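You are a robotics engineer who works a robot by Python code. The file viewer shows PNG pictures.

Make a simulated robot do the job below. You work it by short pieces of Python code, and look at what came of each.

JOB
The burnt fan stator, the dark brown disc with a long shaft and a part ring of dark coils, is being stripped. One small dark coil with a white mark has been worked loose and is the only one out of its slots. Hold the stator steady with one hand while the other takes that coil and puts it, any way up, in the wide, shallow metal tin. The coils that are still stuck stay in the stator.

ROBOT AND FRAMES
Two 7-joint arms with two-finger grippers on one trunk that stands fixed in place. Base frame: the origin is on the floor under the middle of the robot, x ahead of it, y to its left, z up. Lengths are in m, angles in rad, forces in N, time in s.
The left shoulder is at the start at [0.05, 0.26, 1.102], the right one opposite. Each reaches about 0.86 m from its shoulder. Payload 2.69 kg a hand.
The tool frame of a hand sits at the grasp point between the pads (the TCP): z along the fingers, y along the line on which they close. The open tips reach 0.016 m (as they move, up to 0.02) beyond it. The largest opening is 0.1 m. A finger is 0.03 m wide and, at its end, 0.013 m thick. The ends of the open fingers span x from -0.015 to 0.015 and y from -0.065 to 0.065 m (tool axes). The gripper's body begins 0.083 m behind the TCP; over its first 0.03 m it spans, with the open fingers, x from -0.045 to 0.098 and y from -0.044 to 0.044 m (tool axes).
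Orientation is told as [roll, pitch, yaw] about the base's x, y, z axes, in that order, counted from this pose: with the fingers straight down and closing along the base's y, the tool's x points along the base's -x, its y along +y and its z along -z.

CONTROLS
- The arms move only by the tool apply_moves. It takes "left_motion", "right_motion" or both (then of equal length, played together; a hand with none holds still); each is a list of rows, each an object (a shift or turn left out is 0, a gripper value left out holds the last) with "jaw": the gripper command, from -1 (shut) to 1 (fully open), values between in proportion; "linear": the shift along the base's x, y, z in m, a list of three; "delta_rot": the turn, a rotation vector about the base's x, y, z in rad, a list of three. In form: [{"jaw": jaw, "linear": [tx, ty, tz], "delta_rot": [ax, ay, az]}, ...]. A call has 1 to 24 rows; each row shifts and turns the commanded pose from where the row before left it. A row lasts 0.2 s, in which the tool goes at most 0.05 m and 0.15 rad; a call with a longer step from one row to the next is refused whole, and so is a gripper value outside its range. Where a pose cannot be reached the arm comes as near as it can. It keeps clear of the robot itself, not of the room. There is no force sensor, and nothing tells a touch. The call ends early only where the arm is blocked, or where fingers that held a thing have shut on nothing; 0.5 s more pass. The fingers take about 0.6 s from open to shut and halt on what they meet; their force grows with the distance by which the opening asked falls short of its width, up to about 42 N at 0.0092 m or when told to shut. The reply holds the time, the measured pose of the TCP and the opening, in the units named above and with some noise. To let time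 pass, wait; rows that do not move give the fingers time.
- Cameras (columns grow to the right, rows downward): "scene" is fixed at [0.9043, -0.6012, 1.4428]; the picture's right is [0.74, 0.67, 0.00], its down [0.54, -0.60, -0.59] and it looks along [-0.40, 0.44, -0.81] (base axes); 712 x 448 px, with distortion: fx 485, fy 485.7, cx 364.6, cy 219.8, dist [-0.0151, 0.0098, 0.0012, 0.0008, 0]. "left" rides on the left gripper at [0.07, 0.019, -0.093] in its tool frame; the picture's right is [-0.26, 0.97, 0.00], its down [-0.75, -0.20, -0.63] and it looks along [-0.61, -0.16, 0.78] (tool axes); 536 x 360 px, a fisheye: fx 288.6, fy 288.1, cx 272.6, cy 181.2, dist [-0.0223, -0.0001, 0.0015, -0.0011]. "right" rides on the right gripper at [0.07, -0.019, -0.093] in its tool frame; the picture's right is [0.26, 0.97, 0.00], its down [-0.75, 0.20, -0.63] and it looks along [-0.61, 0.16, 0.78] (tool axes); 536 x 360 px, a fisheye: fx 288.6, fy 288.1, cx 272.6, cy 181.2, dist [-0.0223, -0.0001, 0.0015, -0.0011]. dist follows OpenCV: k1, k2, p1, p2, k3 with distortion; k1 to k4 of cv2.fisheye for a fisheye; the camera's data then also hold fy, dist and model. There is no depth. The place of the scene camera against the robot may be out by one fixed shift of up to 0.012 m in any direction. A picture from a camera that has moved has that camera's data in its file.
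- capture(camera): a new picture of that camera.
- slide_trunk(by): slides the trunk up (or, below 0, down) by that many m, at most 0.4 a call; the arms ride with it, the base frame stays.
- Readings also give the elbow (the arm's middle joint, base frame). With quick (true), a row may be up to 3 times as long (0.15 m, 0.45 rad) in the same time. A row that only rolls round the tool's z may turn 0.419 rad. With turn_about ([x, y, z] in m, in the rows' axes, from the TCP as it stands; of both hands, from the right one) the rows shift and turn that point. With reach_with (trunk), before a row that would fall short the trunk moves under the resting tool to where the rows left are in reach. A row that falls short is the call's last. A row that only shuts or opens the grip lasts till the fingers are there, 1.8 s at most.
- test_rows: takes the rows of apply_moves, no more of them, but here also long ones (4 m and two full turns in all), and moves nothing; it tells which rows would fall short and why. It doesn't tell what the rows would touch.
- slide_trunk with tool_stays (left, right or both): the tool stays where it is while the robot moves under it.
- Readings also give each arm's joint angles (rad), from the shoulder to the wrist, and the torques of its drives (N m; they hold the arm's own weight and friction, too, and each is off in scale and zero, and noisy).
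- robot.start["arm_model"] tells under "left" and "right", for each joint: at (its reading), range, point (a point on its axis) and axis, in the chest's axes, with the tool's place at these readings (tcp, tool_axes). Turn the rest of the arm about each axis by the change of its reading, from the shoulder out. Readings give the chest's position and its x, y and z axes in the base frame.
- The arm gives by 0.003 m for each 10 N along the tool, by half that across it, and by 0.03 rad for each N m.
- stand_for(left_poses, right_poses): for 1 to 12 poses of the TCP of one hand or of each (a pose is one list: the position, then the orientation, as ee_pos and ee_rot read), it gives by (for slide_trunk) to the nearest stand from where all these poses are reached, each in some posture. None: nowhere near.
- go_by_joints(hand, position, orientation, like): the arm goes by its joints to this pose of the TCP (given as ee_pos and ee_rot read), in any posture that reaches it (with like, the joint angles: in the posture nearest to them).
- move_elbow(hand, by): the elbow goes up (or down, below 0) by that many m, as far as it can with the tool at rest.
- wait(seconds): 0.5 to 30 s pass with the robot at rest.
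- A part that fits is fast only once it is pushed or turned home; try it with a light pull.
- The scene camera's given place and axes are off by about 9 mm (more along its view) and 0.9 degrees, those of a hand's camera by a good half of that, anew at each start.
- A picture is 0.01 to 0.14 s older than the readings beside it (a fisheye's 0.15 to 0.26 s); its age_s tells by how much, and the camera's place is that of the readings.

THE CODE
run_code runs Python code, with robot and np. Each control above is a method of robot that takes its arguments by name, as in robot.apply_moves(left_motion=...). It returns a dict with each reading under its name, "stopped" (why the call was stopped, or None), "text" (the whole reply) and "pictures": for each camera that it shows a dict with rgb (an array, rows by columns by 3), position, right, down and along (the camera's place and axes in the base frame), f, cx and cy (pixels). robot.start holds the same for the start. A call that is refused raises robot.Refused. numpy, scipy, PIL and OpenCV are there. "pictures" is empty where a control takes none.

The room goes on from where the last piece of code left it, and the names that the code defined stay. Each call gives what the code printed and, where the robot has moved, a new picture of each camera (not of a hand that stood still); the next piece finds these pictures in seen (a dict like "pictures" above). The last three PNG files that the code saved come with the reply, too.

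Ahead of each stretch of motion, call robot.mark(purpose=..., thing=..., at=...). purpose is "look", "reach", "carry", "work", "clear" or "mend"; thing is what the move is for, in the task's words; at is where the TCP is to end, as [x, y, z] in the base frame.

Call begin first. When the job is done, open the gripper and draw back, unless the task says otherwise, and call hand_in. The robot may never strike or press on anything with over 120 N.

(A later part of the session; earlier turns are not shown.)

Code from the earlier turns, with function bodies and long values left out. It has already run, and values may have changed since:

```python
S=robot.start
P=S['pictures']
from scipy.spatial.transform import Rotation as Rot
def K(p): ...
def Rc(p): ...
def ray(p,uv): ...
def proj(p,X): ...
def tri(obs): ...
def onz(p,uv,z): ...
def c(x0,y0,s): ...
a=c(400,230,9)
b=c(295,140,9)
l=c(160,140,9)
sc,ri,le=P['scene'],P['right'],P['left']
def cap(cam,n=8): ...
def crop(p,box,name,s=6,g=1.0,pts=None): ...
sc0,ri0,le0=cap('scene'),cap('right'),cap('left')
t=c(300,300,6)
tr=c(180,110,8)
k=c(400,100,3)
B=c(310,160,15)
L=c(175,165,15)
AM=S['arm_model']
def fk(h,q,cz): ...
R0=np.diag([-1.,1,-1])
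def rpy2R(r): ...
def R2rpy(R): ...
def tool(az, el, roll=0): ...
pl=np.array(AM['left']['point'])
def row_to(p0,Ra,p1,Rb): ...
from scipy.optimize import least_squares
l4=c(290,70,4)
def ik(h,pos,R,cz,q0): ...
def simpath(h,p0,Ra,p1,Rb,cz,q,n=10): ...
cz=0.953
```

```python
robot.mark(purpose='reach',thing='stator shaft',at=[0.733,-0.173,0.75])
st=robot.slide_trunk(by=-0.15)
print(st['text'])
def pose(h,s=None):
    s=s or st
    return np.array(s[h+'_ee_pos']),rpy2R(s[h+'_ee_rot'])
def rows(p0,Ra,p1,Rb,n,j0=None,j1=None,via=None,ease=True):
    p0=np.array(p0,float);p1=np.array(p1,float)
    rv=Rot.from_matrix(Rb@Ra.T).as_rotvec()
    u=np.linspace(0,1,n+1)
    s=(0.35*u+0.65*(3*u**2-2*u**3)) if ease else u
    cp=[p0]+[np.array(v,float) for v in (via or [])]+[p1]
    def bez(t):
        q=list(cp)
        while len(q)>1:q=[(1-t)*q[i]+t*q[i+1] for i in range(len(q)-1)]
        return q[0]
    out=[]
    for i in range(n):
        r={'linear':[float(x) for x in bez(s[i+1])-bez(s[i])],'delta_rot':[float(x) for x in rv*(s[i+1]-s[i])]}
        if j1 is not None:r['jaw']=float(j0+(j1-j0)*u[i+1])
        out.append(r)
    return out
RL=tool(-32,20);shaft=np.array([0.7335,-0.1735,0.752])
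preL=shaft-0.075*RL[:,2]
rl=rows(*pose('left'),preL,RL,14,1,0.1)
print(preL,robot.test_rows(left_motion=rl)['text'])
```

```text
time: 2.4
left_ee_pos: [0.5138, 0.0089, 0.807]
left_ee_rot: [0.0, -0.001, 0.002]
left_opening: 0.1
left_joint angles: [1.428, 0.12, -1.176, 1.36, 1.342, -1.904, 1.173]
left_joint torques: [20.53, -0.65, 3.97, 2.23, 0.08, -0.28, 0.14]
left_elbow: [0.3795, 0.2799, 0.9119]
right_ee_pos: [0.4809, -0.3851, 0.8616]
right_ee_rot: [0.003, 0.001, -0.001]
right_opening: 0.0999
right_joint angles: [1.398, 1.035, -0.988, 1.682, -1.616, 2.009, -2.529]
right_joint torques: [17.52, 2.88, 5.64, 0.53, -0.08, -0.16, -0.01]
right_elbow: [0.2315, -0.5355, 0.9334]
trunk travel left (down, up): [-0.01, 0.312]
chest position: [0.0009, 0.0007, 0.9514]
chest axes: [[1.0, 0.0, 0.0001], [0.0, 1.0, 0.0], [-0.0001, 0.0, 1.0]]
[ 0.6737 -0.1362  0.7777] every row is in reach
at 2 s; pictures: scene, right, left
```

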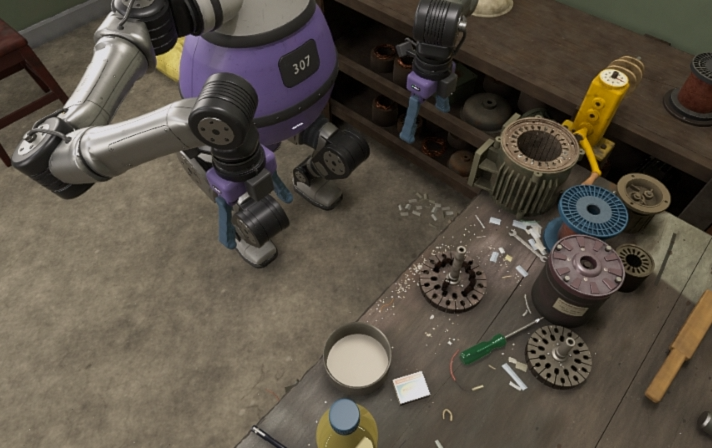

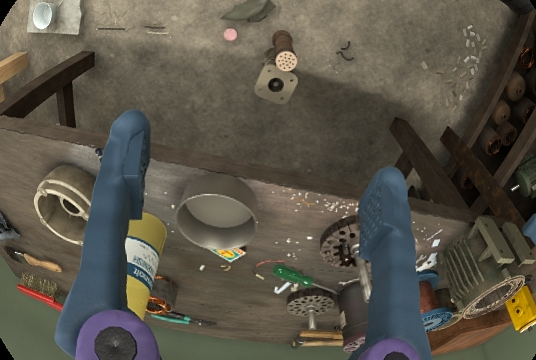

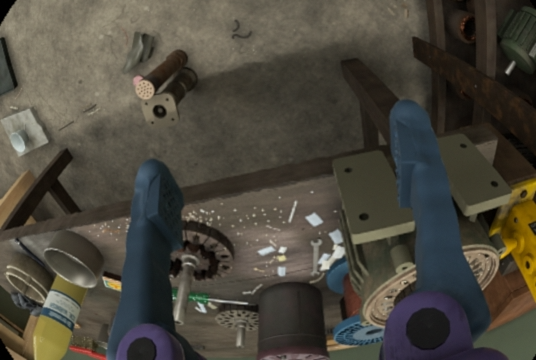

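```python
ri1,le1=cap('right',4),cap('left',4)
st=robot.apply_moves(left_motion=rl)
print(st['text'])
le2=cap('left');sc2=cap('scene',4)
crop(le2,(0,0,536,360),'a.png',2,0.7,pts=[[0.7347,-0.1735,0.7657],[0.7347,-0.1993,0.692]])
```

```text
time: 5.6
left_ee_pos: [0.6737, -0.1377, 0.7764]
left_ee_rot: [0.01, -1.222, -0.567]
left_opening: 0.0556
left_joint angles: [1.246, 0.028, -1.421, 1.21, 0.234, -0.689, 1.086]
left_joint torques: [20.56, -1.47, 5.32, 2.66, -0.57, -0.05, 0.15]
left_elbow: [0.3637, 0.2471, 0.851]
right_ee_pos: [0.4816, -0.3843, 0.8605]
right_ee_rot: [0.003, 0.001, -0.001]
right_opening: 0.0999
right_joint angles: [1.395, 1.037, -0.99, 1.684, -1.618, 2.005, -2.529]
right_joint torques: [17.83, 2.36, 6.08, 0.36, 0.06, -0.07, -0.03]
right_elbow: [0.2315, -0.5355, 0.9334]
left joints allow a turn about the tool's z of: [5.411, -1.92]
trunk travel left (down, up): [-0.01, 0.312]
chest position: [0.0002, -0.0003, 0.9525]
chest axes: [[1.0, 0.0, 0.0], [0.0, 1.0, 0.0], [0.0, 0.0, 1.0]]
at 6 s; pictures: scene, left, a.png
```

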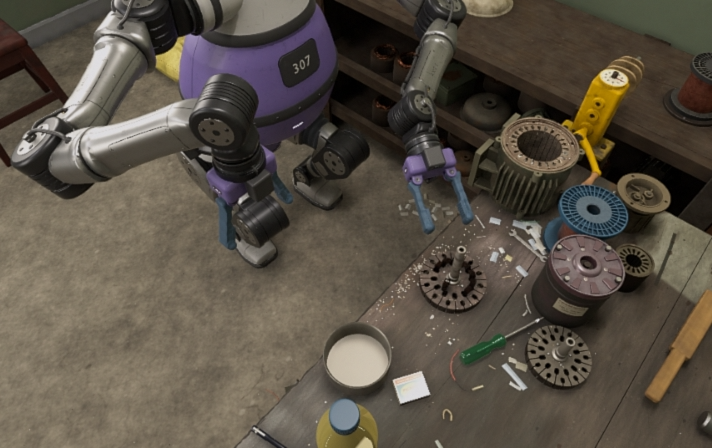

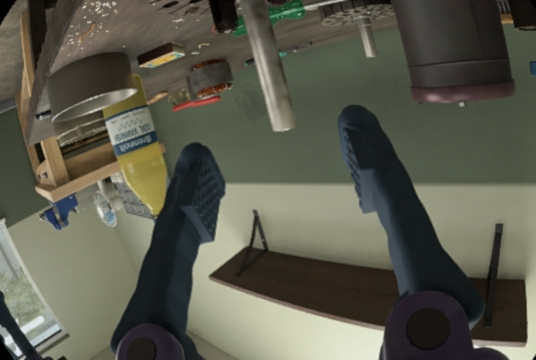

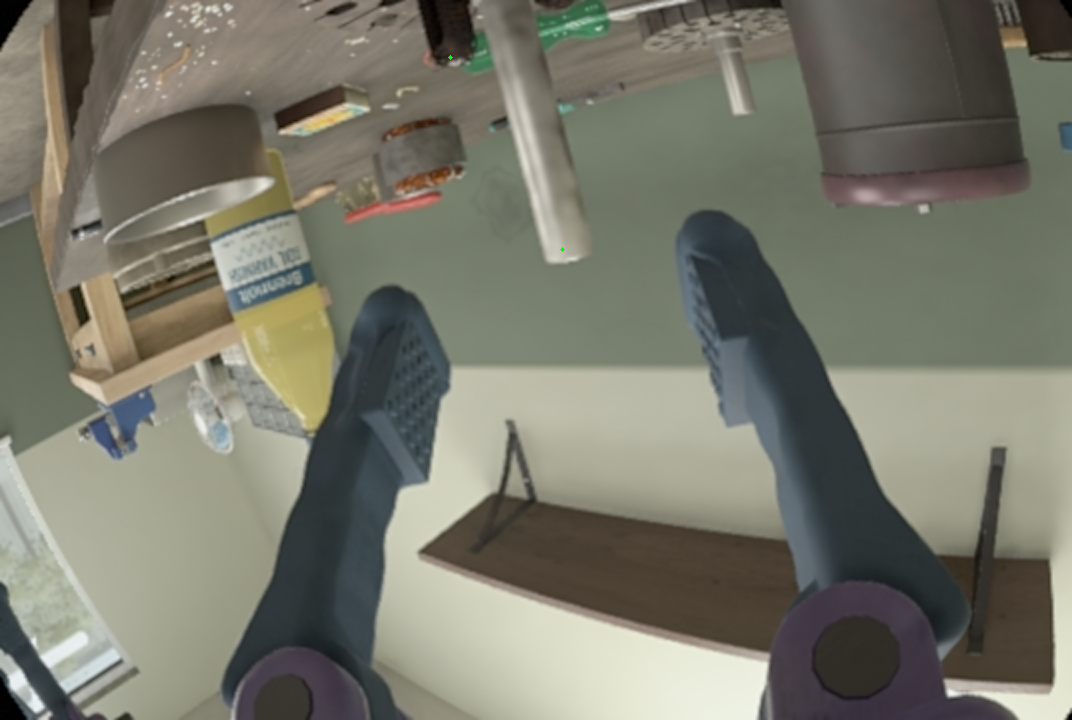

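```python
crop(le2,(190,0,270,50),'a.png',12,0.45)
crop(le2,(200,0,340,145),'b.png',7,0.8)
crop(le1,(160,215,245,335),'c.png',8,0.6)
```

```text
at 6 s; pictures: a.png, b.png, c.png
```

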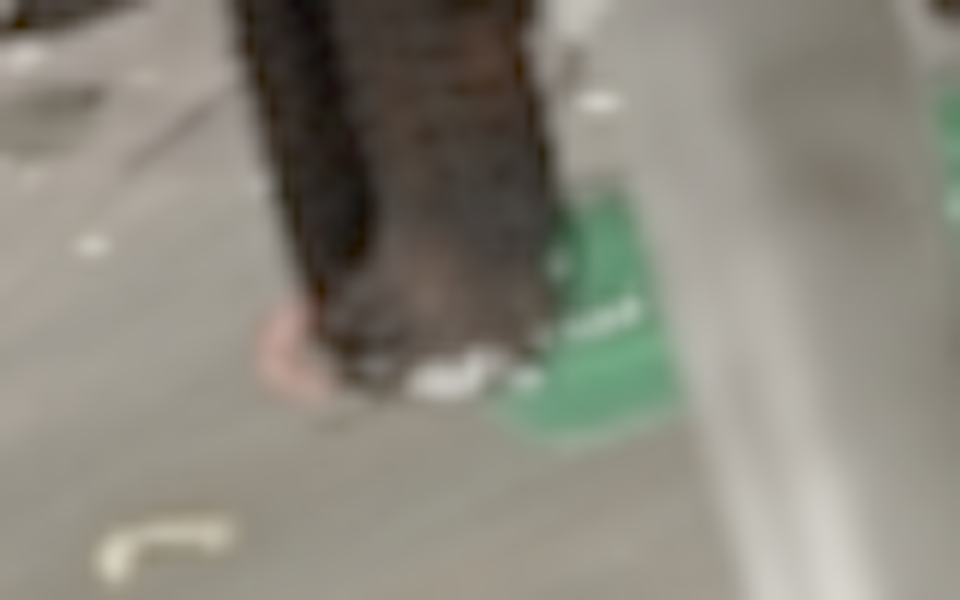

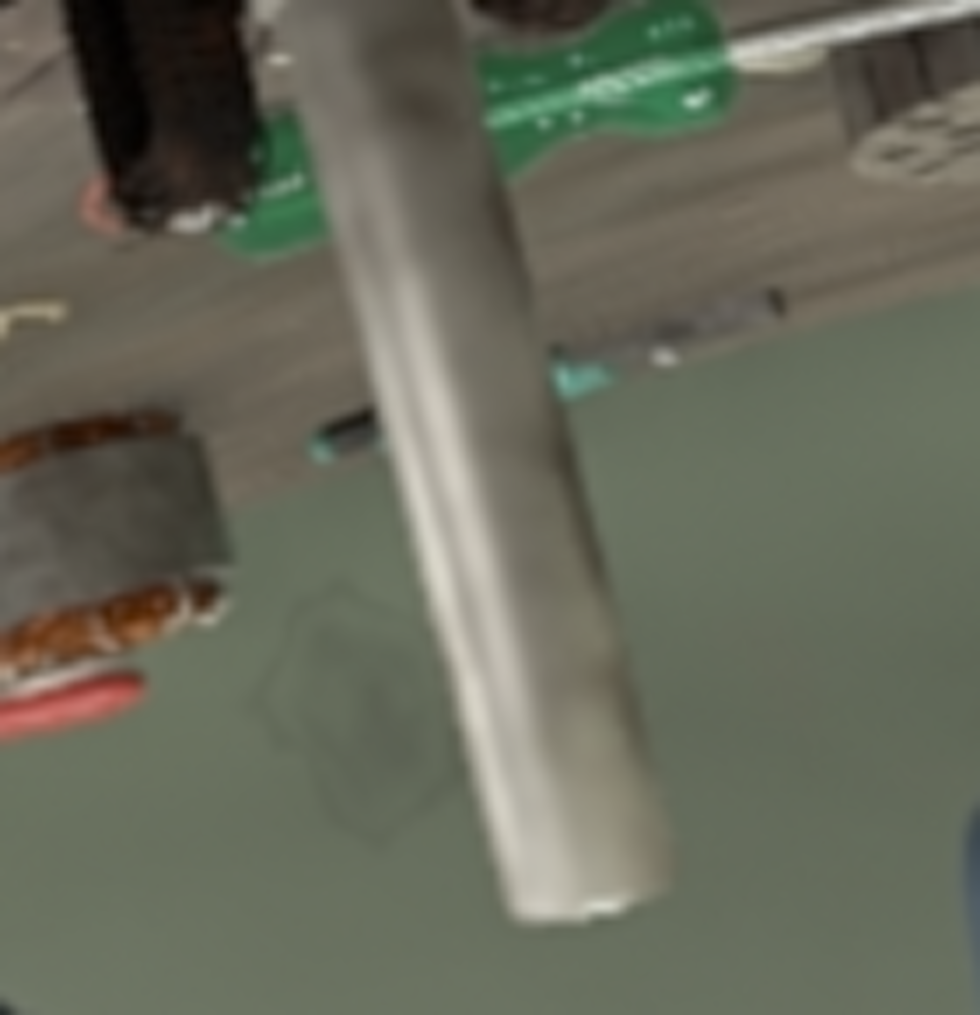

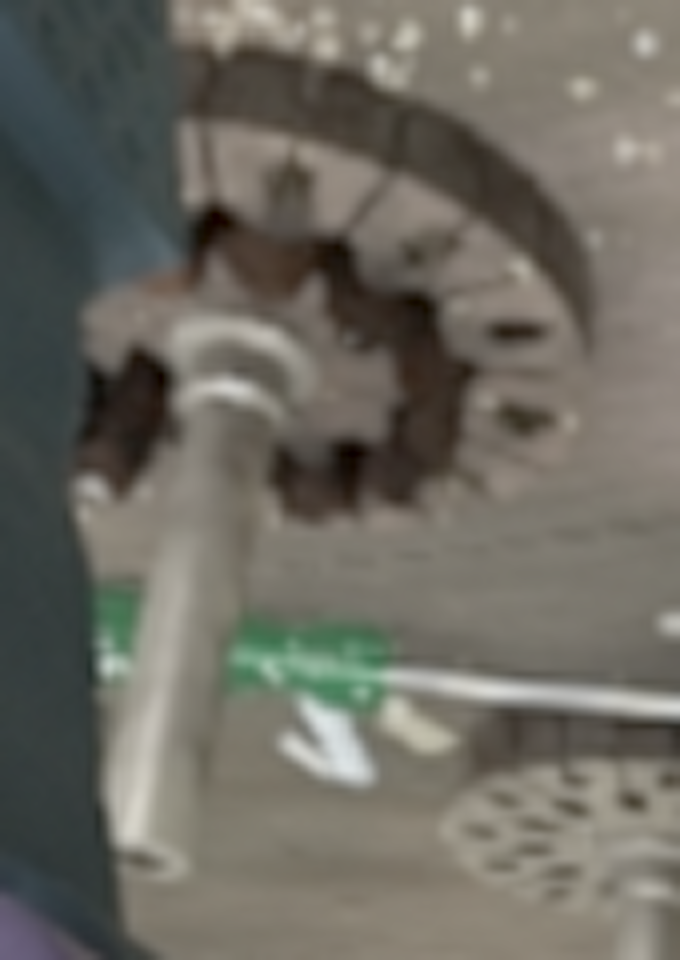

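```python
A2=c(190,0,12);B2=c(200,0,7);C1=c(160,215,8)
ob=[(ri,b(510,766)),(le,l(327,836)),(le1,C1(140,860)),(le2,B2(592,905))]
print('top',tri(ob),tri(ob+[(sc,a(553,177))]),tri(ob[1:]))
ob=[(ri,B(338,533)),(le,L(243,573)),(le1,C1(90,490)),(le2,A2(455,372))]
print('mark',tri(ob),tri(ob[1:]))
pL,RLm=pose('left')
top=tri([(ri,b(510,766)),(le,l(327,836)),(le1,C1(140,860)),(le2,B2(592,905))])[0]
hd=np.array([np.cos(np.radians(-32)),np.sin(np.radians(-32)),0]);lat=np.array([-hd[1],hd[0],0])
def onplane(p,uv,X,n):
    d=ray(p,uv);return p['position']+d*((X-p['position'])@n)/(d@n)
for e1,e2 in(((503,890),(668,850)),((432,600),(600,560)),((352,280),(520,240))):
    x1,x2=onplane(le2,B2(*e1),top,hd),onplane(le2,B2(*e2),top,hd);print((x1+x2)/2,np.linalg.norm(x1-x2))
for e in ((232,0),(540,0),(315,320),(565,280),(320,0),(375,230),(430,402)):
    print(onplane(le2,A2(*e),np.array([.734,-.2,.69]),hd))
# fingertip symmetry check
for uv in ((392/2,287/2),(708/2,211/2)):
    X=onplane(le2,uv,pL+RLm[:,2]*0.017,RLm[:,2]);print('tip',RLm.T@(X-pL))
crop(sc2,(390,120,500,260),'a.png',7,0.7,pts=[pL+RLm@np.array([0,s*y,z]) for s in(-1,1) for y,z in((.028,0),(.028,.018),(.041,.018),(.044,-.083))])
```

```text
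top (array([ 0.7338, -0.173 ,  0.7676]), [array([ 0.7, -0.1]), array([-0. ,  1.2]), array([0.5, 0.2]), array([-2.9, -1.8])]) (array([ 0.7326, -0.1726,  0.7681]), [array([ 1.3, -0.3]), array([-0.2,  0.9]), array([0.2, 0.1]), array([-3.3, -0.6]), array([0.7, 0.7])]) (array([ 0.7309, -0.1707,  0.7686]), [array([0.3, 0.3]), array([ 0.7, -0. ]), array([-2.2,  0.6])])
mark (array([ 0.7345, -0.1993,  0.6934]), [array([ 0.3, -0.5]), array([0.2, 1.3]), array([ 0.7, -0. ]), array([-2.6, -0.3])]) (array([ 0.7316, -0.1969,  0.6952]), [array([0.4, 0.5]), array([ 0.8, -0.2]), array([-2.8,  0.9])])
[ 0.7347 -0.1716  0.7658] 0.015391847908377
[ 0.7349 -0.1713  0.7387] 0.015360991850770982
[ 0.7351 -0.1709  0.7082] 0.015322592214761102
[ 0.7316 -0.2039  0.6666]
[ 0.7408 -0.1891  0.673 ]
[ 0.7316 -0.2038  0.6884]
[ 0.7393 -0.1915  0.6907]
[ 0.7343 -0.1996  0.6685]
[ 0.7341 -0.1998  0.6841]
[ 0.7344 -0.1994  0.6955]
tip [ 0.0139 -0.0322  0.017 ]
tip [0.0145 0.0399 0.017 ]
at 6 s; pictures: a.png
```

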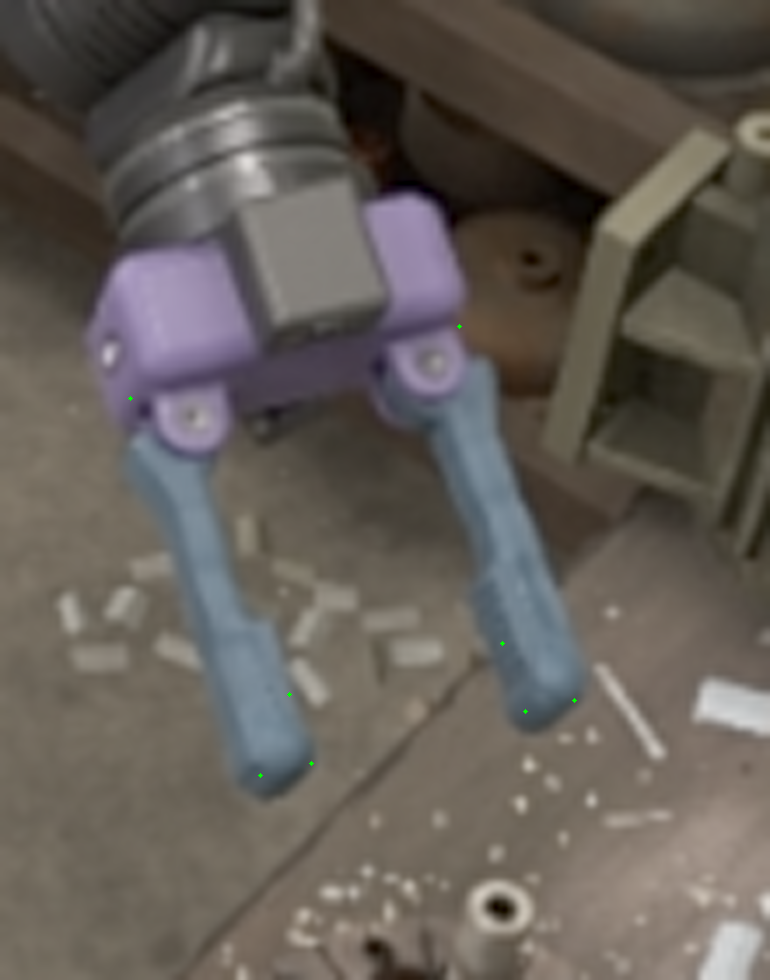

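```python
crop(le2,(100,90,500,360),'a.png',3,0.5)
crop(ri0,(50,90,450,360),'b.png',3,0.6)
crop(le0,(100,90,500,360),'c.png',3,0.5)
```

```text
at 6 s; pictures: a.png, b.png, c.png
```

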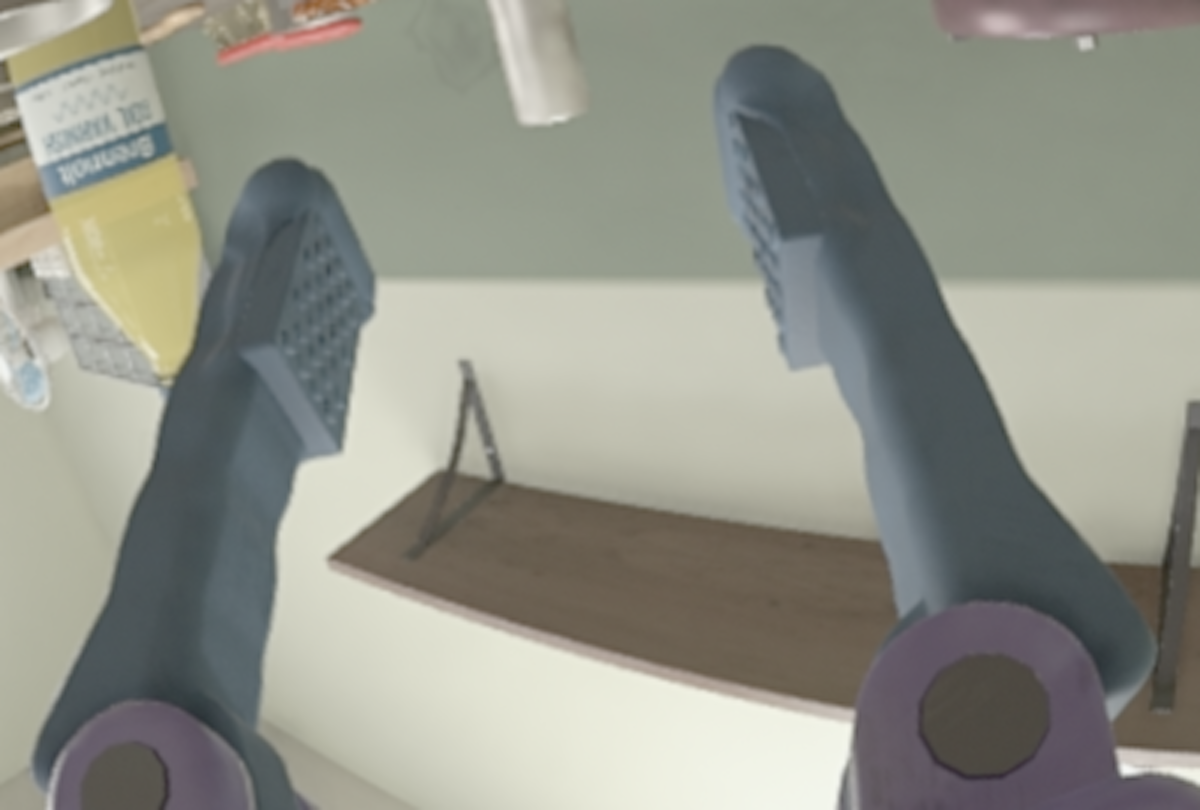

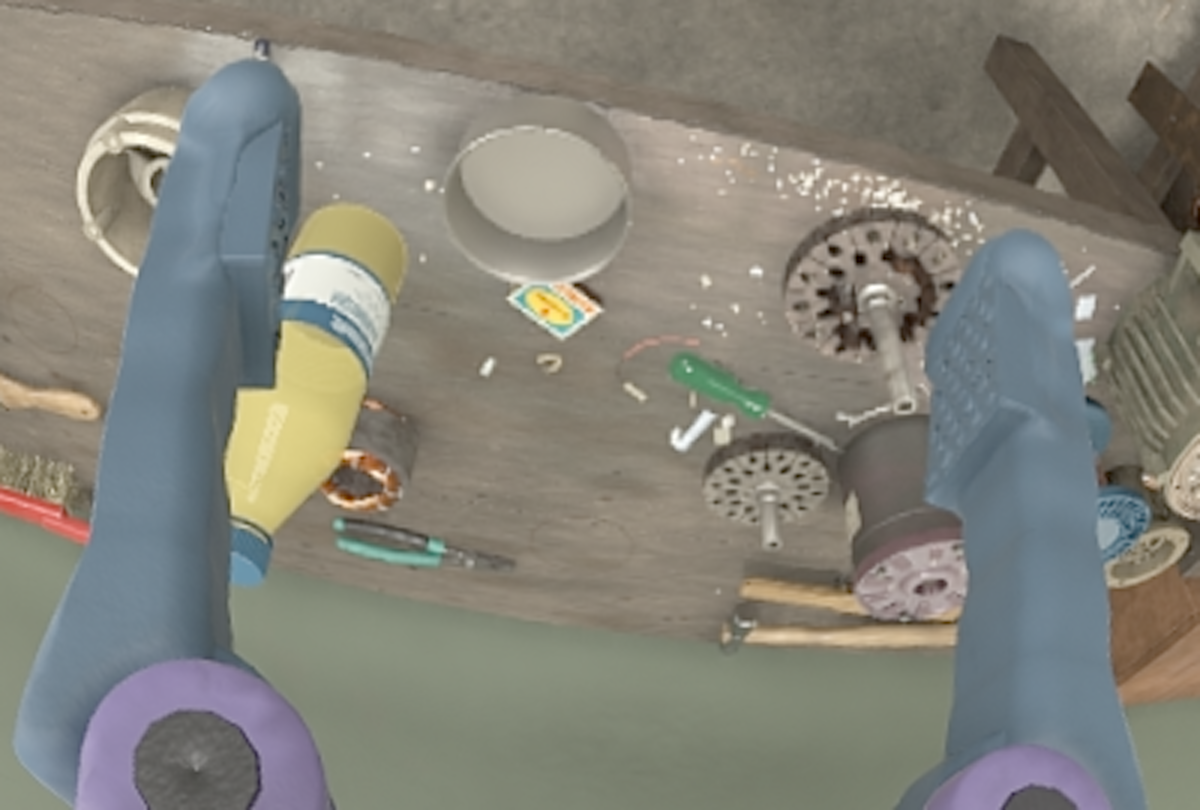

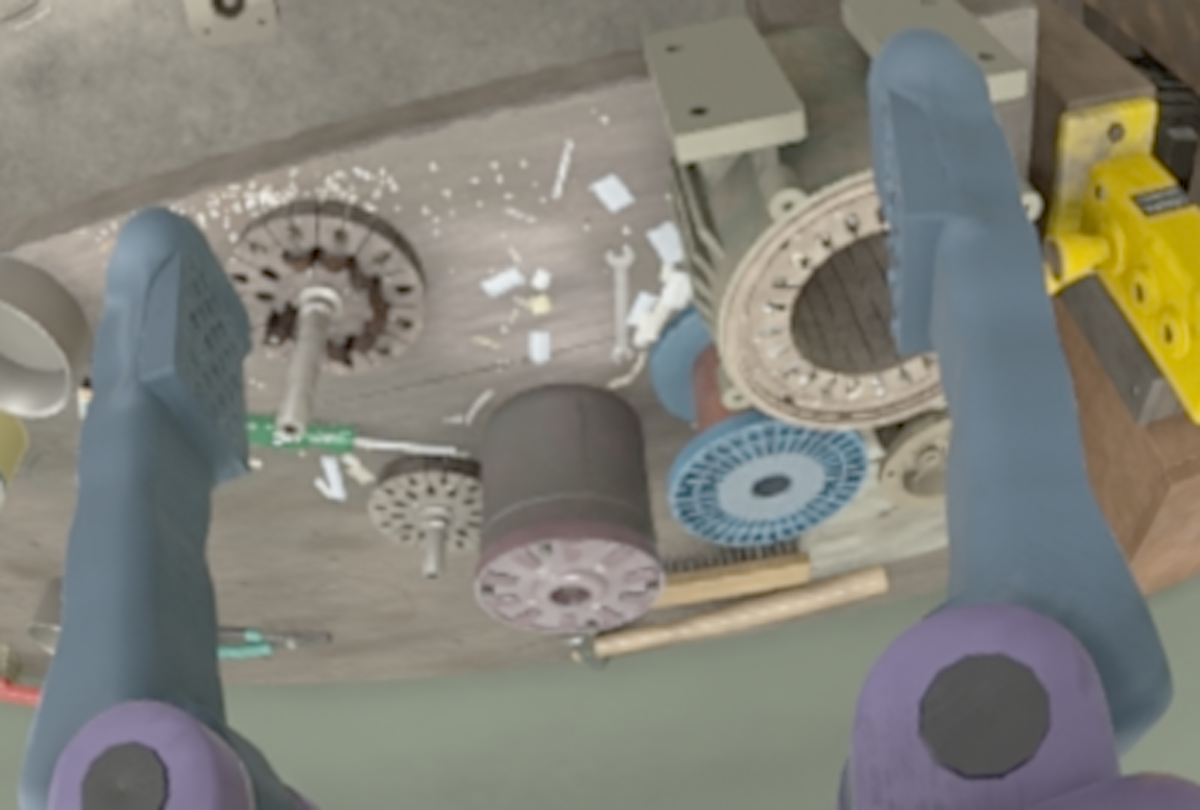

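```python
FL=c(100,90,3);FR=c(50,90,3)
def orth(M):
    u,_,v=np.linalg.svd(M);return u@v
MNT={}
for h in('left','right'):
    p,R=pose(h,S);MNT[h]=(np.array([0.07,0.019 if h=='left' else -0.019,-0.093]),orth(R.T@Rc(P[h])))
    print(R.T@(P[h]['position']-p))
def toolcam(h):
    d=dict(P[h]);d['position']=MNT[h][0];d['right'],d['down'],d['along']=MNT[h][1].T;return d
TL,TR=toolcam('left'),toolcam('right')
def adj(p,e):
    d=dict(p);R=orth(Rc(p));d['position']=p['position']+R@e[:3];R=R@Rot.from_rotvec(e[3:]).as_matrix();d['right'],d['down'],d['along']=R.T;return d
# finger features: name, hand, sx, sy, uv
FF=[('o','left',1,-1,FL(176,370)),('o','left',1,1,FL(898,217)),('o','left',-1,-1,FL(247,470)),('o','left',-1,1,FL(900,354)),
('o','right',1,-1,FR(268,258)),('o','right',-1,-1,FR(274,387)),('o','right',1,1,FR(994,402)),('o','right',-1,1,FR(924,500)),
('h','left',1,-1,FL(274,346)),('h','left',1,1,FL(781,239)),('h','left',-1,-1,FL(341,452)),('h','left',-1,1,FL(790,369)),
('p','left',1,1,FL(985,716)),('p','left',1,-1,FL(125,783)),('p','right',1,-1,FR(197,767))]
F0={'o':[.012,.047,-.015],'h':[.012,.028,-.015],'p':[.02,.03,-.075]}
W={'top':[('scene',sc,a(553,177)),('right',ri,b(510,766)),('left',le,l(327,836)),('left',le1,C1(140,860)),('left',le2,B2(592,903))],
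'mark':[('scene',sc,a(425,455)),('right',ri,B(338,533)),('left',le,L(243,573)),('left',le1,C1(90,490)),('left',le2,A2(455,372))],
'h1':[('scene',sc,a(305,437)),('right',ri,B(400,245)),('left',le,L(222,245))],
'h2':[('scene',sc,a(337,512)),('right',ri,B(283,312)),('left',le,L(200,358))],
'h3':[('scene',sc,a(240,492)),('right',ri,b(298,300)),('left',le,l(182,383))],
's2':[('scene',sc,k(511,723)),('right',ri,FR(772,544)),('left',le,FL(431,573)),('left',le2,(742/2-.25,112/2-.25))],
'pur':[('scene',sc,k(563,487)),('right',ri,FR(934,586)),('left',le,FL(569,596))],
'blue':[('scene',sc,k(580,328)),('right',ri,FR(1112,522)),('left',le,FL(771,485))],
'chip':[('scene',sc,a(288,782)),('right',ri,b(62,365))],
'yel':[('scene',sc,k(325,474)),('left',le,FL(539,305))],
'wh':[('scene',sc,k(305,452)),('left',le,FL(541,278))],
'bl':[('scene',sc,k(285,363)),('left',le,FL(612,193)),('right',ri,FR(1086,307))],
'mb':[('scene',sc,t(783,568)),('right',ri,tr(461,745))]}
CI={'scene':0,'left':1,'right':2}
def bundle():
    wn=list(W);fn=list(F0)
    x0=np.r_[np.zeros(18),np.ravel([tri([(p,uv) for _,p,uv in W[n]])[0] for n in wn]),np.ravel([F0[n] for n in fn])]
    def f(x):
        E=x[:18].reshape(3,6);X=x[18:18+3*len(wn)].reshape(-1,3);F=dict(zip(fn,x[18+3*len(wn):].reshape(-1,3)));r=[]
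        for n,Xi in zip(wn,X):
            for cn,p,uv in W[n]:
                sg=np.hypot(0.5,0.0005*p['f']/np.linalg.norm(Xi-p['position']))
                r+=list((proj(adj(p,E[CI[cn]]),Xi)[0]-uv)/sg)
        for n,h,sx,sy,uv in FF: r+=list((proj(adj(TL if h=='left' else TR,E[CI[h]]),F[n]*[sx,sy,1])[0]-uv)/0.8)
        r+=list((E/np.array([[.007]*3+[.01]*3,[.003]*3+[.006]*3,[.003]*3+[.006]*3])).ravel())
        return np.array(r)
    r=least_squares(f,x0,x_scale=0.001,loss='soft_l1');x=r.x
    E=dict(zip(CI,x[:18].reshape(3,6)));X=dict(zip(wn,x[18:18+3*len(wn)].reshape(-1,3)));F=dict(zip(fn,x[18+3*len(wn):].reshape(-1,3)))
    print('rms',np.sqrt(np.mean(r.fun**2)),abs(r.fun).max());return E,X,F
E,X,F=bundle();print(E);print(X);print(F)
q=adj(le2,E['left'])
for e1,e2 in(((503,890),(668,850)),((432,600),(600,560)),((352,280),(520,240))):
    x1,x2=onplane(q,B2(*e1),X['top'],hd),onplane(q,B2(*e2),X['top'],hd);print((x1+x2)/2,np.linalg.norm(x1-x2))
```

```text
[ 0.0702  0.0194 -0.0938]
[ 0.0687 -0.0188 -0.0935]
rms 1.7319727247205543 15.773773993739926
{'scene': array([-0.0064,  0.0006, -0.0127,  0.0052,  0.004 ,  0.0034]), 'left': array([-0.0024,  0.0035,  0.0013,  0.0047,  0.0022, -0.0011]), 'right': array([ 0.0043, -0.0013,  0.0012,  0.    ,  0.0034,  0.0063])}
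{'top': array([ 0.7296, -0.1714,  0.7704]), 'mark': array([ 0.7297, -0.1965,  0.6979]), 'h1': array([ 0.7029, -0.1937,  0.6706]), 'h2': array([ 0.7179, -0.2039,  0.6704]), 'h3': array([ 0.7008, -0.2126,  0.6703]), 's2': array([ 0.9452, -0.1724,  0.7274]), 'pur': array([ 0.8993, -0.0646,  0.7853]), 'blue': array([0.8546, 0.065 , 0.7612]), 'chip': array([ 0.743 , -0.25  ,  0.6536]), 'yel': array([ 0.779 , -0.0516,  0.6538]), 'wh': array([ 0.7599, -0.0454,  0.6529]), 'bl': array([0.7109, 0.007 , 0.654 ]), 'mb': array([ 0.8252, -0.3645,  0.6654])}
{'o': array([ 0.0101,  0.0426, -0.0244]), 'h': array([ 0.0099,  0.0289, -0.0235]), 'p': array([ 0.0112,  0.0318, -0.0773])}
[ 0.7297 -0.1712  0.7675] 0.015020314163163627
[ 0.7299 -0.171   0.7411] 0.015000175822854307
[ 0.7301 -0.1707  0.7113] 0.014973587392906626
at 6 s; pictures: none, as the robot has not moved
```

```python
def resid():
    for n in W: print(n,[ (proj(adj(p,E[cn]),X[n])[0]-uv).round(1) for cn,p,uv in W[n]])
    print([(n,h[0],(proj(adj(TL if h=='left' else TR,E[h]),F[n]*[sx,sy,1])[0]-uv).round(1)) for n,h,sx,sy,uv in FF])
resid()
```

```text
top [array([ 0.3, -0.2]), array([0., 0.]), array([-0.1, -0.1]), array([-0. ,  0.2]), array([-0.2, -0.3])]
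mark [array([-0.2,  0.1]), array([ 0. , -0.2]), array([0.2, 0.1]), array([ 0.3, -0.1]), array([-0.1,  0.3])]
h1 [array([ 0.1, -0. ]), array([ 0. , -0.2]), array([-0.1,  0.1])]
h2 [array([-0.2,  0.2]), array([0.2, 0.1]), array([ 0., -0.])]
h3 [array([0.2, 0. ]), array([ 0. , -0.1]), array([-0.2, -0. ])]
s2 [array([-0.7,  0.7]), array([ 0.4, -0.2]), array([0. , 0.6]), array([0.4, 0.1])]
pur [array([ 0.2, -0.4]), array([-0.5, -0. ]), array([-0.1, -0.3])]
blue [array([-0.3, -0.1]), array([-8.5,  5.1]), array([ 0.3, -0.4])]
chip [array([-0.1,  0.1]), array([0.1, 0.1])]
yel [array([ 0.2, -0.1]), array([-0.2, -0.1])]
wh [array([ 0.1, -0. ]), array([-0.1, -0. ])]
bl [array([ 0.2, -0.1]), array([-0.1,  0.1]), array([-0.1, -0.3])]
mb [array([-0.1,  0.1]), array([0.1, 0.1])]
[('o', 'l', array([-0.2, -1. ])), ('o', 'l', array([2. , 0.7])), ('o', 'l', array([0.8, 0.1])), ('o', 'l', array([-0.4, -0.7])), ('o', 'r', array([-0.3,  1.1])), ('o', 'r', array([0.8, 0.1])), ('o', 'r', array([ 0.9, -0.3])), ('o', 'r', array([-0.2, -0.2])), ('h', 'l', array([ 0. , -0.7])), ('h', 'l', array([-0.1,  0.5])), ('h', 'l', array([-0.2, -0.2])), ('h', 'l', array([0.2, 0.2])), ('p', 'l', array([-0.6, -0.3])), ('p', 'l', array([-0.1,  2. ])), ('p', 'r', array([-0.3, -0.3]))]
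at 6 s; pictures: none, as the robot has not moved
```

```python
W['blue'].pop(1)
E,X,F=bundle();print(X['top'],X['mark'],X['h1'],X['chip'],F)
shaft=np.array([X['top'][0]+.0002,X['top'][1]+.0003,0.752])
gL=shaft-0.003*RL[:,2]
rl=rows(*pose('left'),gL,RL,7,0.1,-0.25)
tx=robot.test_rows(left_motion=rl)['text'];print(gL,tx)
if tx.startswith('every'):
    robot.mark(purpose='reach',thing='stator shaft',at=[float(x) for x in gL])
    st=robot.apply_moves(left_motion=rl);print(st['text'])
    le3=cap('left',4);sc3=cap('scene',4)
    pL,RLm=pose('left')
    pts=[pL+RLm@np.array([x,0,0.003]) for x in(-.015,0,.015,.03)]
    crop(adj(le3,E['left']),(150,0,420,300),'a.png',3,0.6,pts=pts)
    crop(adj(sc3,E['scene']),(410,170,510,320),'b.png',6,0.6,pts=pts)
```

```text
rms 0.5938417040938365 2.776010296614473
[ 0.7293 -0.1712  0.7705] [ 0.7294 -0.1962  0.6982] [ 0.7026 -0.1934  0.6709] [ 0.7427 -0.2497  0.654 ] {'o': array([ 0.0101,  0.0424, -0.0247]), 'h': array([ 0.0099,  0.0288, -0.0238]), 'p': array([ 0.0113,  0.0317, -0.0775])}
[ 0.7271 -0.1694  0.753 ] every row is in reach
time: 7.5
left_ee_pos: [0.7263, -0.1676, 0.7531]
left_ee_rot: [-0.016, -1.217, -0.547]
left_opening: 0.0372
left_joint angles: [1.271, -0.199, -1.433, 0.723, 0.335, -0.431, 0.979]
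left_joint torques: [22.87, -3.07, 3.6, 2.74, -0.06, 0.14, 0.05]
left_elbow: [0.3548, 0.1763, 0.8607]
right_ee_pos: [0.4815, -0.3843, 0.8605]
right_ee_rot: [0.003, 0.001, -0.001]
right_opening: 0.0999
right_joint angles: [1.395, 1.037, -0.99, 1.684, -1.618, 2.005, -2.529]
right_joint torques: [17.69, 2.55, 6.0, 0.3, 0.06, -0.09, -0.03]
right_elbow: [0.2315, -0.5355, 0.9334]
left joints allow a turn about the tool's z of: [5.236, -2.094]
trunk travel left (down, up): [-0.01, 0.312]
chest position: [0.0002, -0.0003, 0.9525]
chest axes: [[1.0, 0.0, 0.0], [0.0, 1.0, -0.0001], [0.0, 0.0001, 1.0]]
at 7 s; pictures: scene, left, a.png, b.png
```

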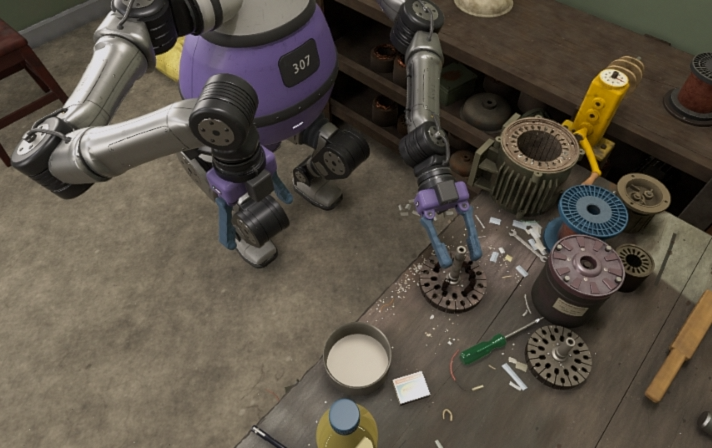

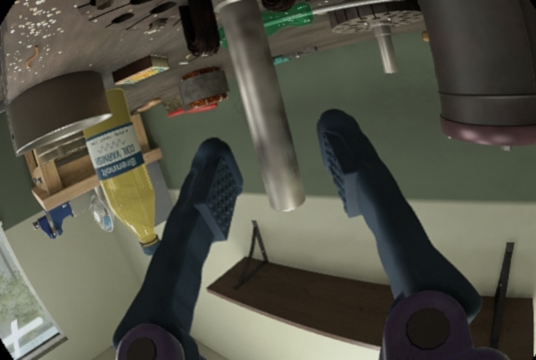

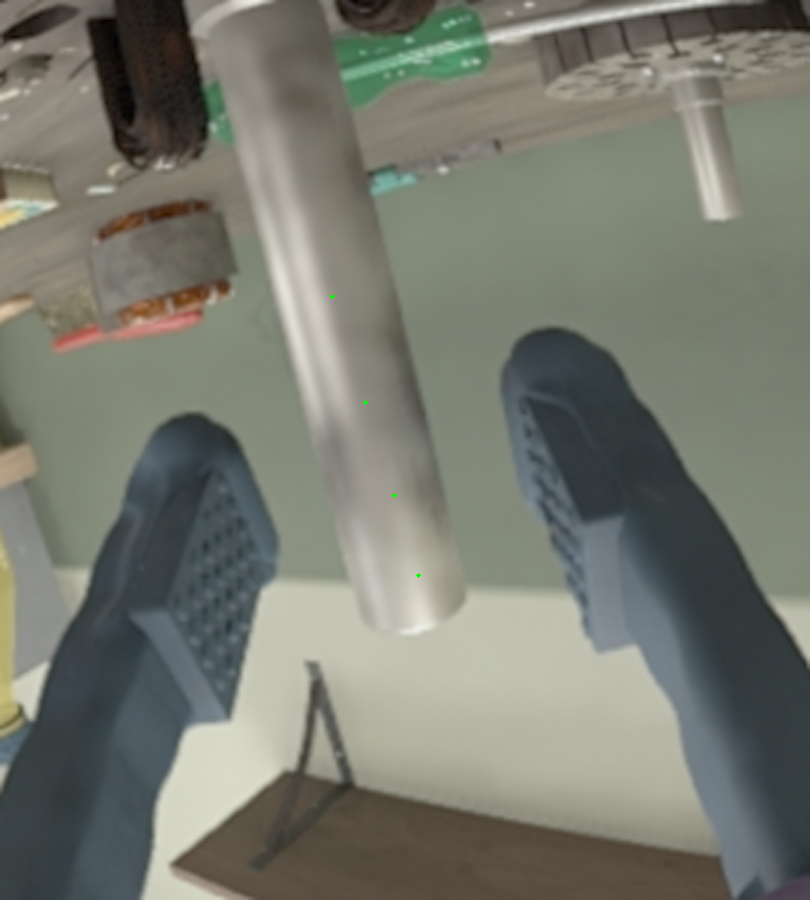

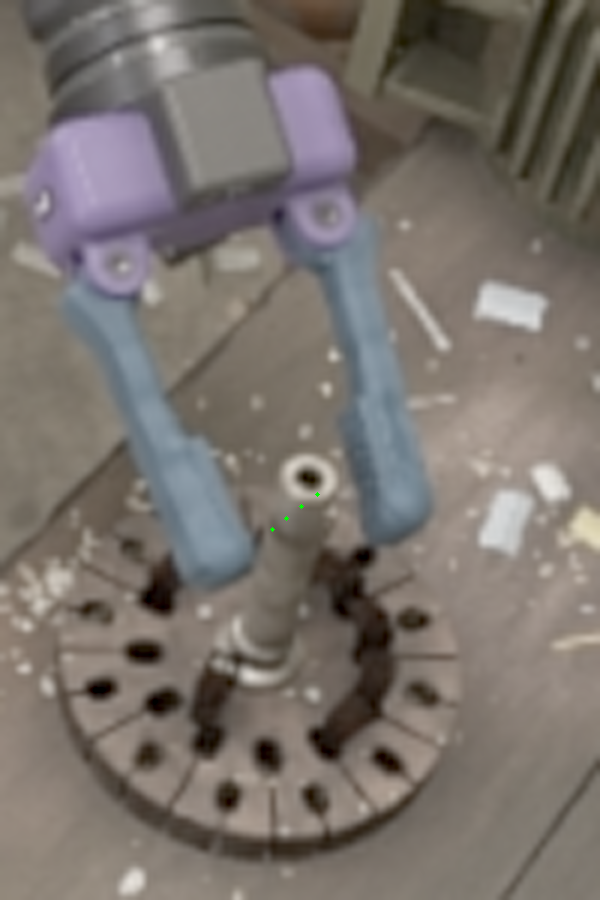

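```python
RR=tool(66,42,180)
coil=np.array([0.7294,-0.1955,0.698])
hR=np.array([np.cos(np.radians(66)),np.sin(np.radians(66)),0])
gR=coil-0.011*hR
preR=gR-0.06*RR[:,2]
p0,Ra=pose('right')
print(gR,preR,Rot.from_matrix(RR@Ra.T).as_rotvec())
rr=rows(p0,Ra,preR,RR,21,1,-0.25,via=[preR-0.11*RR[:,2]])
print(robot.test_rows(right_motion=rr+[{'linear':list(map(float,gR-preR))}])['text'])
def simrows(h,p,R,rs,q,every=3):
    for i,r in enumerate(rs):
        p=p+r['linear'];R=Rot.from_rotvec(r.get('delta_rot',[0,0,0])).as_matrix()@R
        q,e=ik(h,p,R,0.9525,q);pts=fk(h,q,0.9525)[2]
        if i%every==0 or i>=len(rs)-2:print(i,p,q.round(2),round(e,3),'cam',p+R@np.array([.098,-.019,-.083]),'wrist',pts[5])
    return q
qq=simrows('right',p0,Ra,rr+[{'linear':gR-preR}],np.array(st['right_joint angles']))
print('left body',[pL+RLm@np.array([x,-.044,z]) for x in(-.045,.098) for z in(-.083,-.113)])
```

```text
[ 0.7249 -0.2055  0.698 ] [ 0.7068 -0.2463  0.7381] [ 0.823   0.5378 -1.8531]
every row is in reach
0 [ 0.4895 -0.3816  0.8584] [ 1.4   1.01 -0.99  1.64 -1.61  2.   -2.5 ] 0.0 cam [ 0.3918 -0.3984  0.9423] wrist [ 0.4919 -0.3859  1.0634]
3 [ 0.5282 -0.3678  0.8476] [ 1.4   0.9  -1.    1.43 -1.61  1.98 -2.38] 0.0 cam [ 0.4333 -0.373   0.936 ] wrist [ 0.5397 -0.3916  1.0509]
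6 [ 0.5781 -0.3473  0.8307] [ 1.4   0.75 -0.99  1.14 -1.59  1.92 -2.2 ] 0.0 cam [ 0.4917 -0.3379  0.9271] wrist [ 0.5952 -0.4013  1.0277]
9 [ 0.6266 -0.3225  0.8094] [ 1.4   0.61 -0.96  0.85 -1.56  1.82 -2.  ] 0.0 cam [ 0.5555 -0.3015  0.916 ] wrist [ 0.6383 -0.4106  0.9941]
12 [ 0.665  -0.2964  0.7859] [ 1.37  0.51 -0.91  0.66 -1.52  1.67 -1.76] 0.0 cam [ 0.6134 -0.2713  0.9023] wrist [ 0.6588 -0.413   0.9544]
15 [ 0.6901 -0.2723  0.7633] [ 1.29  0.49 -0.86  0.67 -1.48  1.5  -1.47] 0.0 cam [ 0.6568 -0.2506  0.8869] wrist [ 0.6592 -0.4055  0.916 ]
18 [ 0.7031 -0.2537  0.7454] [ 1.2   0.5  -0.82  0.76 -1.47  1.34 -1.21] 0.0 cam [ 0.6827 -0.2388  0.8728] wrist [ 0.6502 -0.3924  0.8868]
20 [ 0.7068 -0.2463  0.7381] [ 1.16  0.51 -0.81  0.81 -1.47  1.27 -1.1 ] 0.0 cam [ 0.691  -0.235   0.8665] wrist [ 0.6448 -0.3854  0.8753]
21 [ 0.7249 -0.2055  0.698 ] [ 1.17  0.37 -0.83  0.64 -1.49  1.19 -1.18] 0.0 cam [ 0.7092 -0.1943  0.8264] wrist [ 0.6629 -0.3447  0.8352]
left body [array([ 0.6504, -0.1713,  0.8243]), array([ 0.6266, -0.1563,  0.8347]), array([ 0.6081, -0.1455,  0.6902]), array([ 0.5843, -0.1305,  0.7006])]
at 7 s; pictures: scene
```

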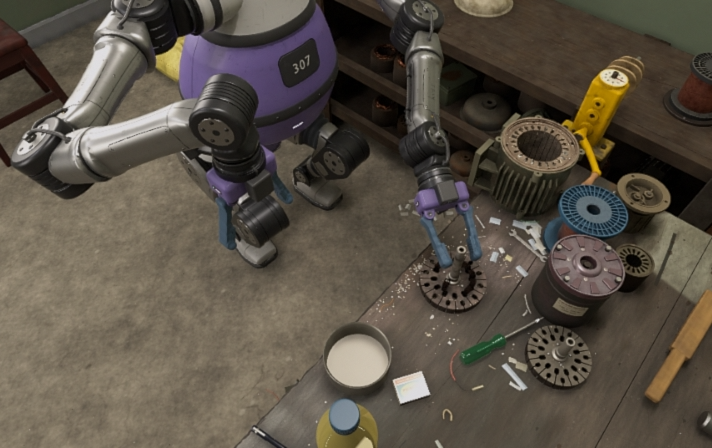

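```python
robot.mark(purpose='reach',thing='loose coil, with the left hand holding the stator by its shaft',at=[float(x) for x in gR])
lj=[-0.45,-0.6,-0.7,-0.8,-0.9,-1]
lr=[{'jaw':lj[min(i,len(lj)-1)]} for i in range(len(rr))]
st=robot.apply_moves(left_motion=lr,right_motion=rr);print(st['text'])
ri4,le4,sc4=cap('right'),cap('left',4),cap('scene',4)
crop(adj(ri4,E['right']),(0,0,536,360),'a.png',2,0.6,pts=[X['mark'],X['h1'],X['h2'],X['h3'],X['top']])
crop(adj(sc4,E['scene']),(350,170,510,330),'b.png',6,0.6,pts=[X['mark'],X['h1'],X['h2'],X['h3'],X['top']])
crop(adj(le4,E['left']),(100,0,420,300),'c.png',3,0.6,pts=[X['mark'],X['top']])
```

```text
time: 11.9
left_ee_pos: [0.7284, -0.1698, 0.7529]
left_ee_rot: [-0.014, -1.219, -0.548]
left_opening: 0.0088
left_joint angles: [1.278, -0.202, -1.442, 0.716, 0.342, -0.426, 0.984]
left_joint torques: [21.78, -2.81, 3.36, 2.54, 0.05, -0.09, 0.15]
left_elbow: [0.3536, 0.1751, 0.8634]
right_ee_pos: [0.7073, -0.2481, 0.7371]
right_ee_rot: [-0.001, 0.834, -1.986]
right_opening: 0.038
right_joint angles: [1.276, 0.572, -1.129, 0.806, -1.204, 1.162, -1.133]
right_joint torques: [26.5, 3.02, 4.96, 3.28, 0.96, -0.47, 0.03]
right_elbow: [0.3271, -0.4213, 0.8749]
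left joints allow a turn about the tool's z of: [5.236, -2.094]
right joints allow a turn about the tool's z of: [4.189, -1.745]
trunk travel left (down, up): [-0.01, 0.312]
chest position: [0.0008, 0.0004, 0.9517]
chest axes: [[1.0, 0.0, -0.0002], [0.0, 1.0, 0.0002], [0.0002, -0.0002, 1.0]]
at 12 s; pictures: scene, right, left, a.png, b.png, c.png
```

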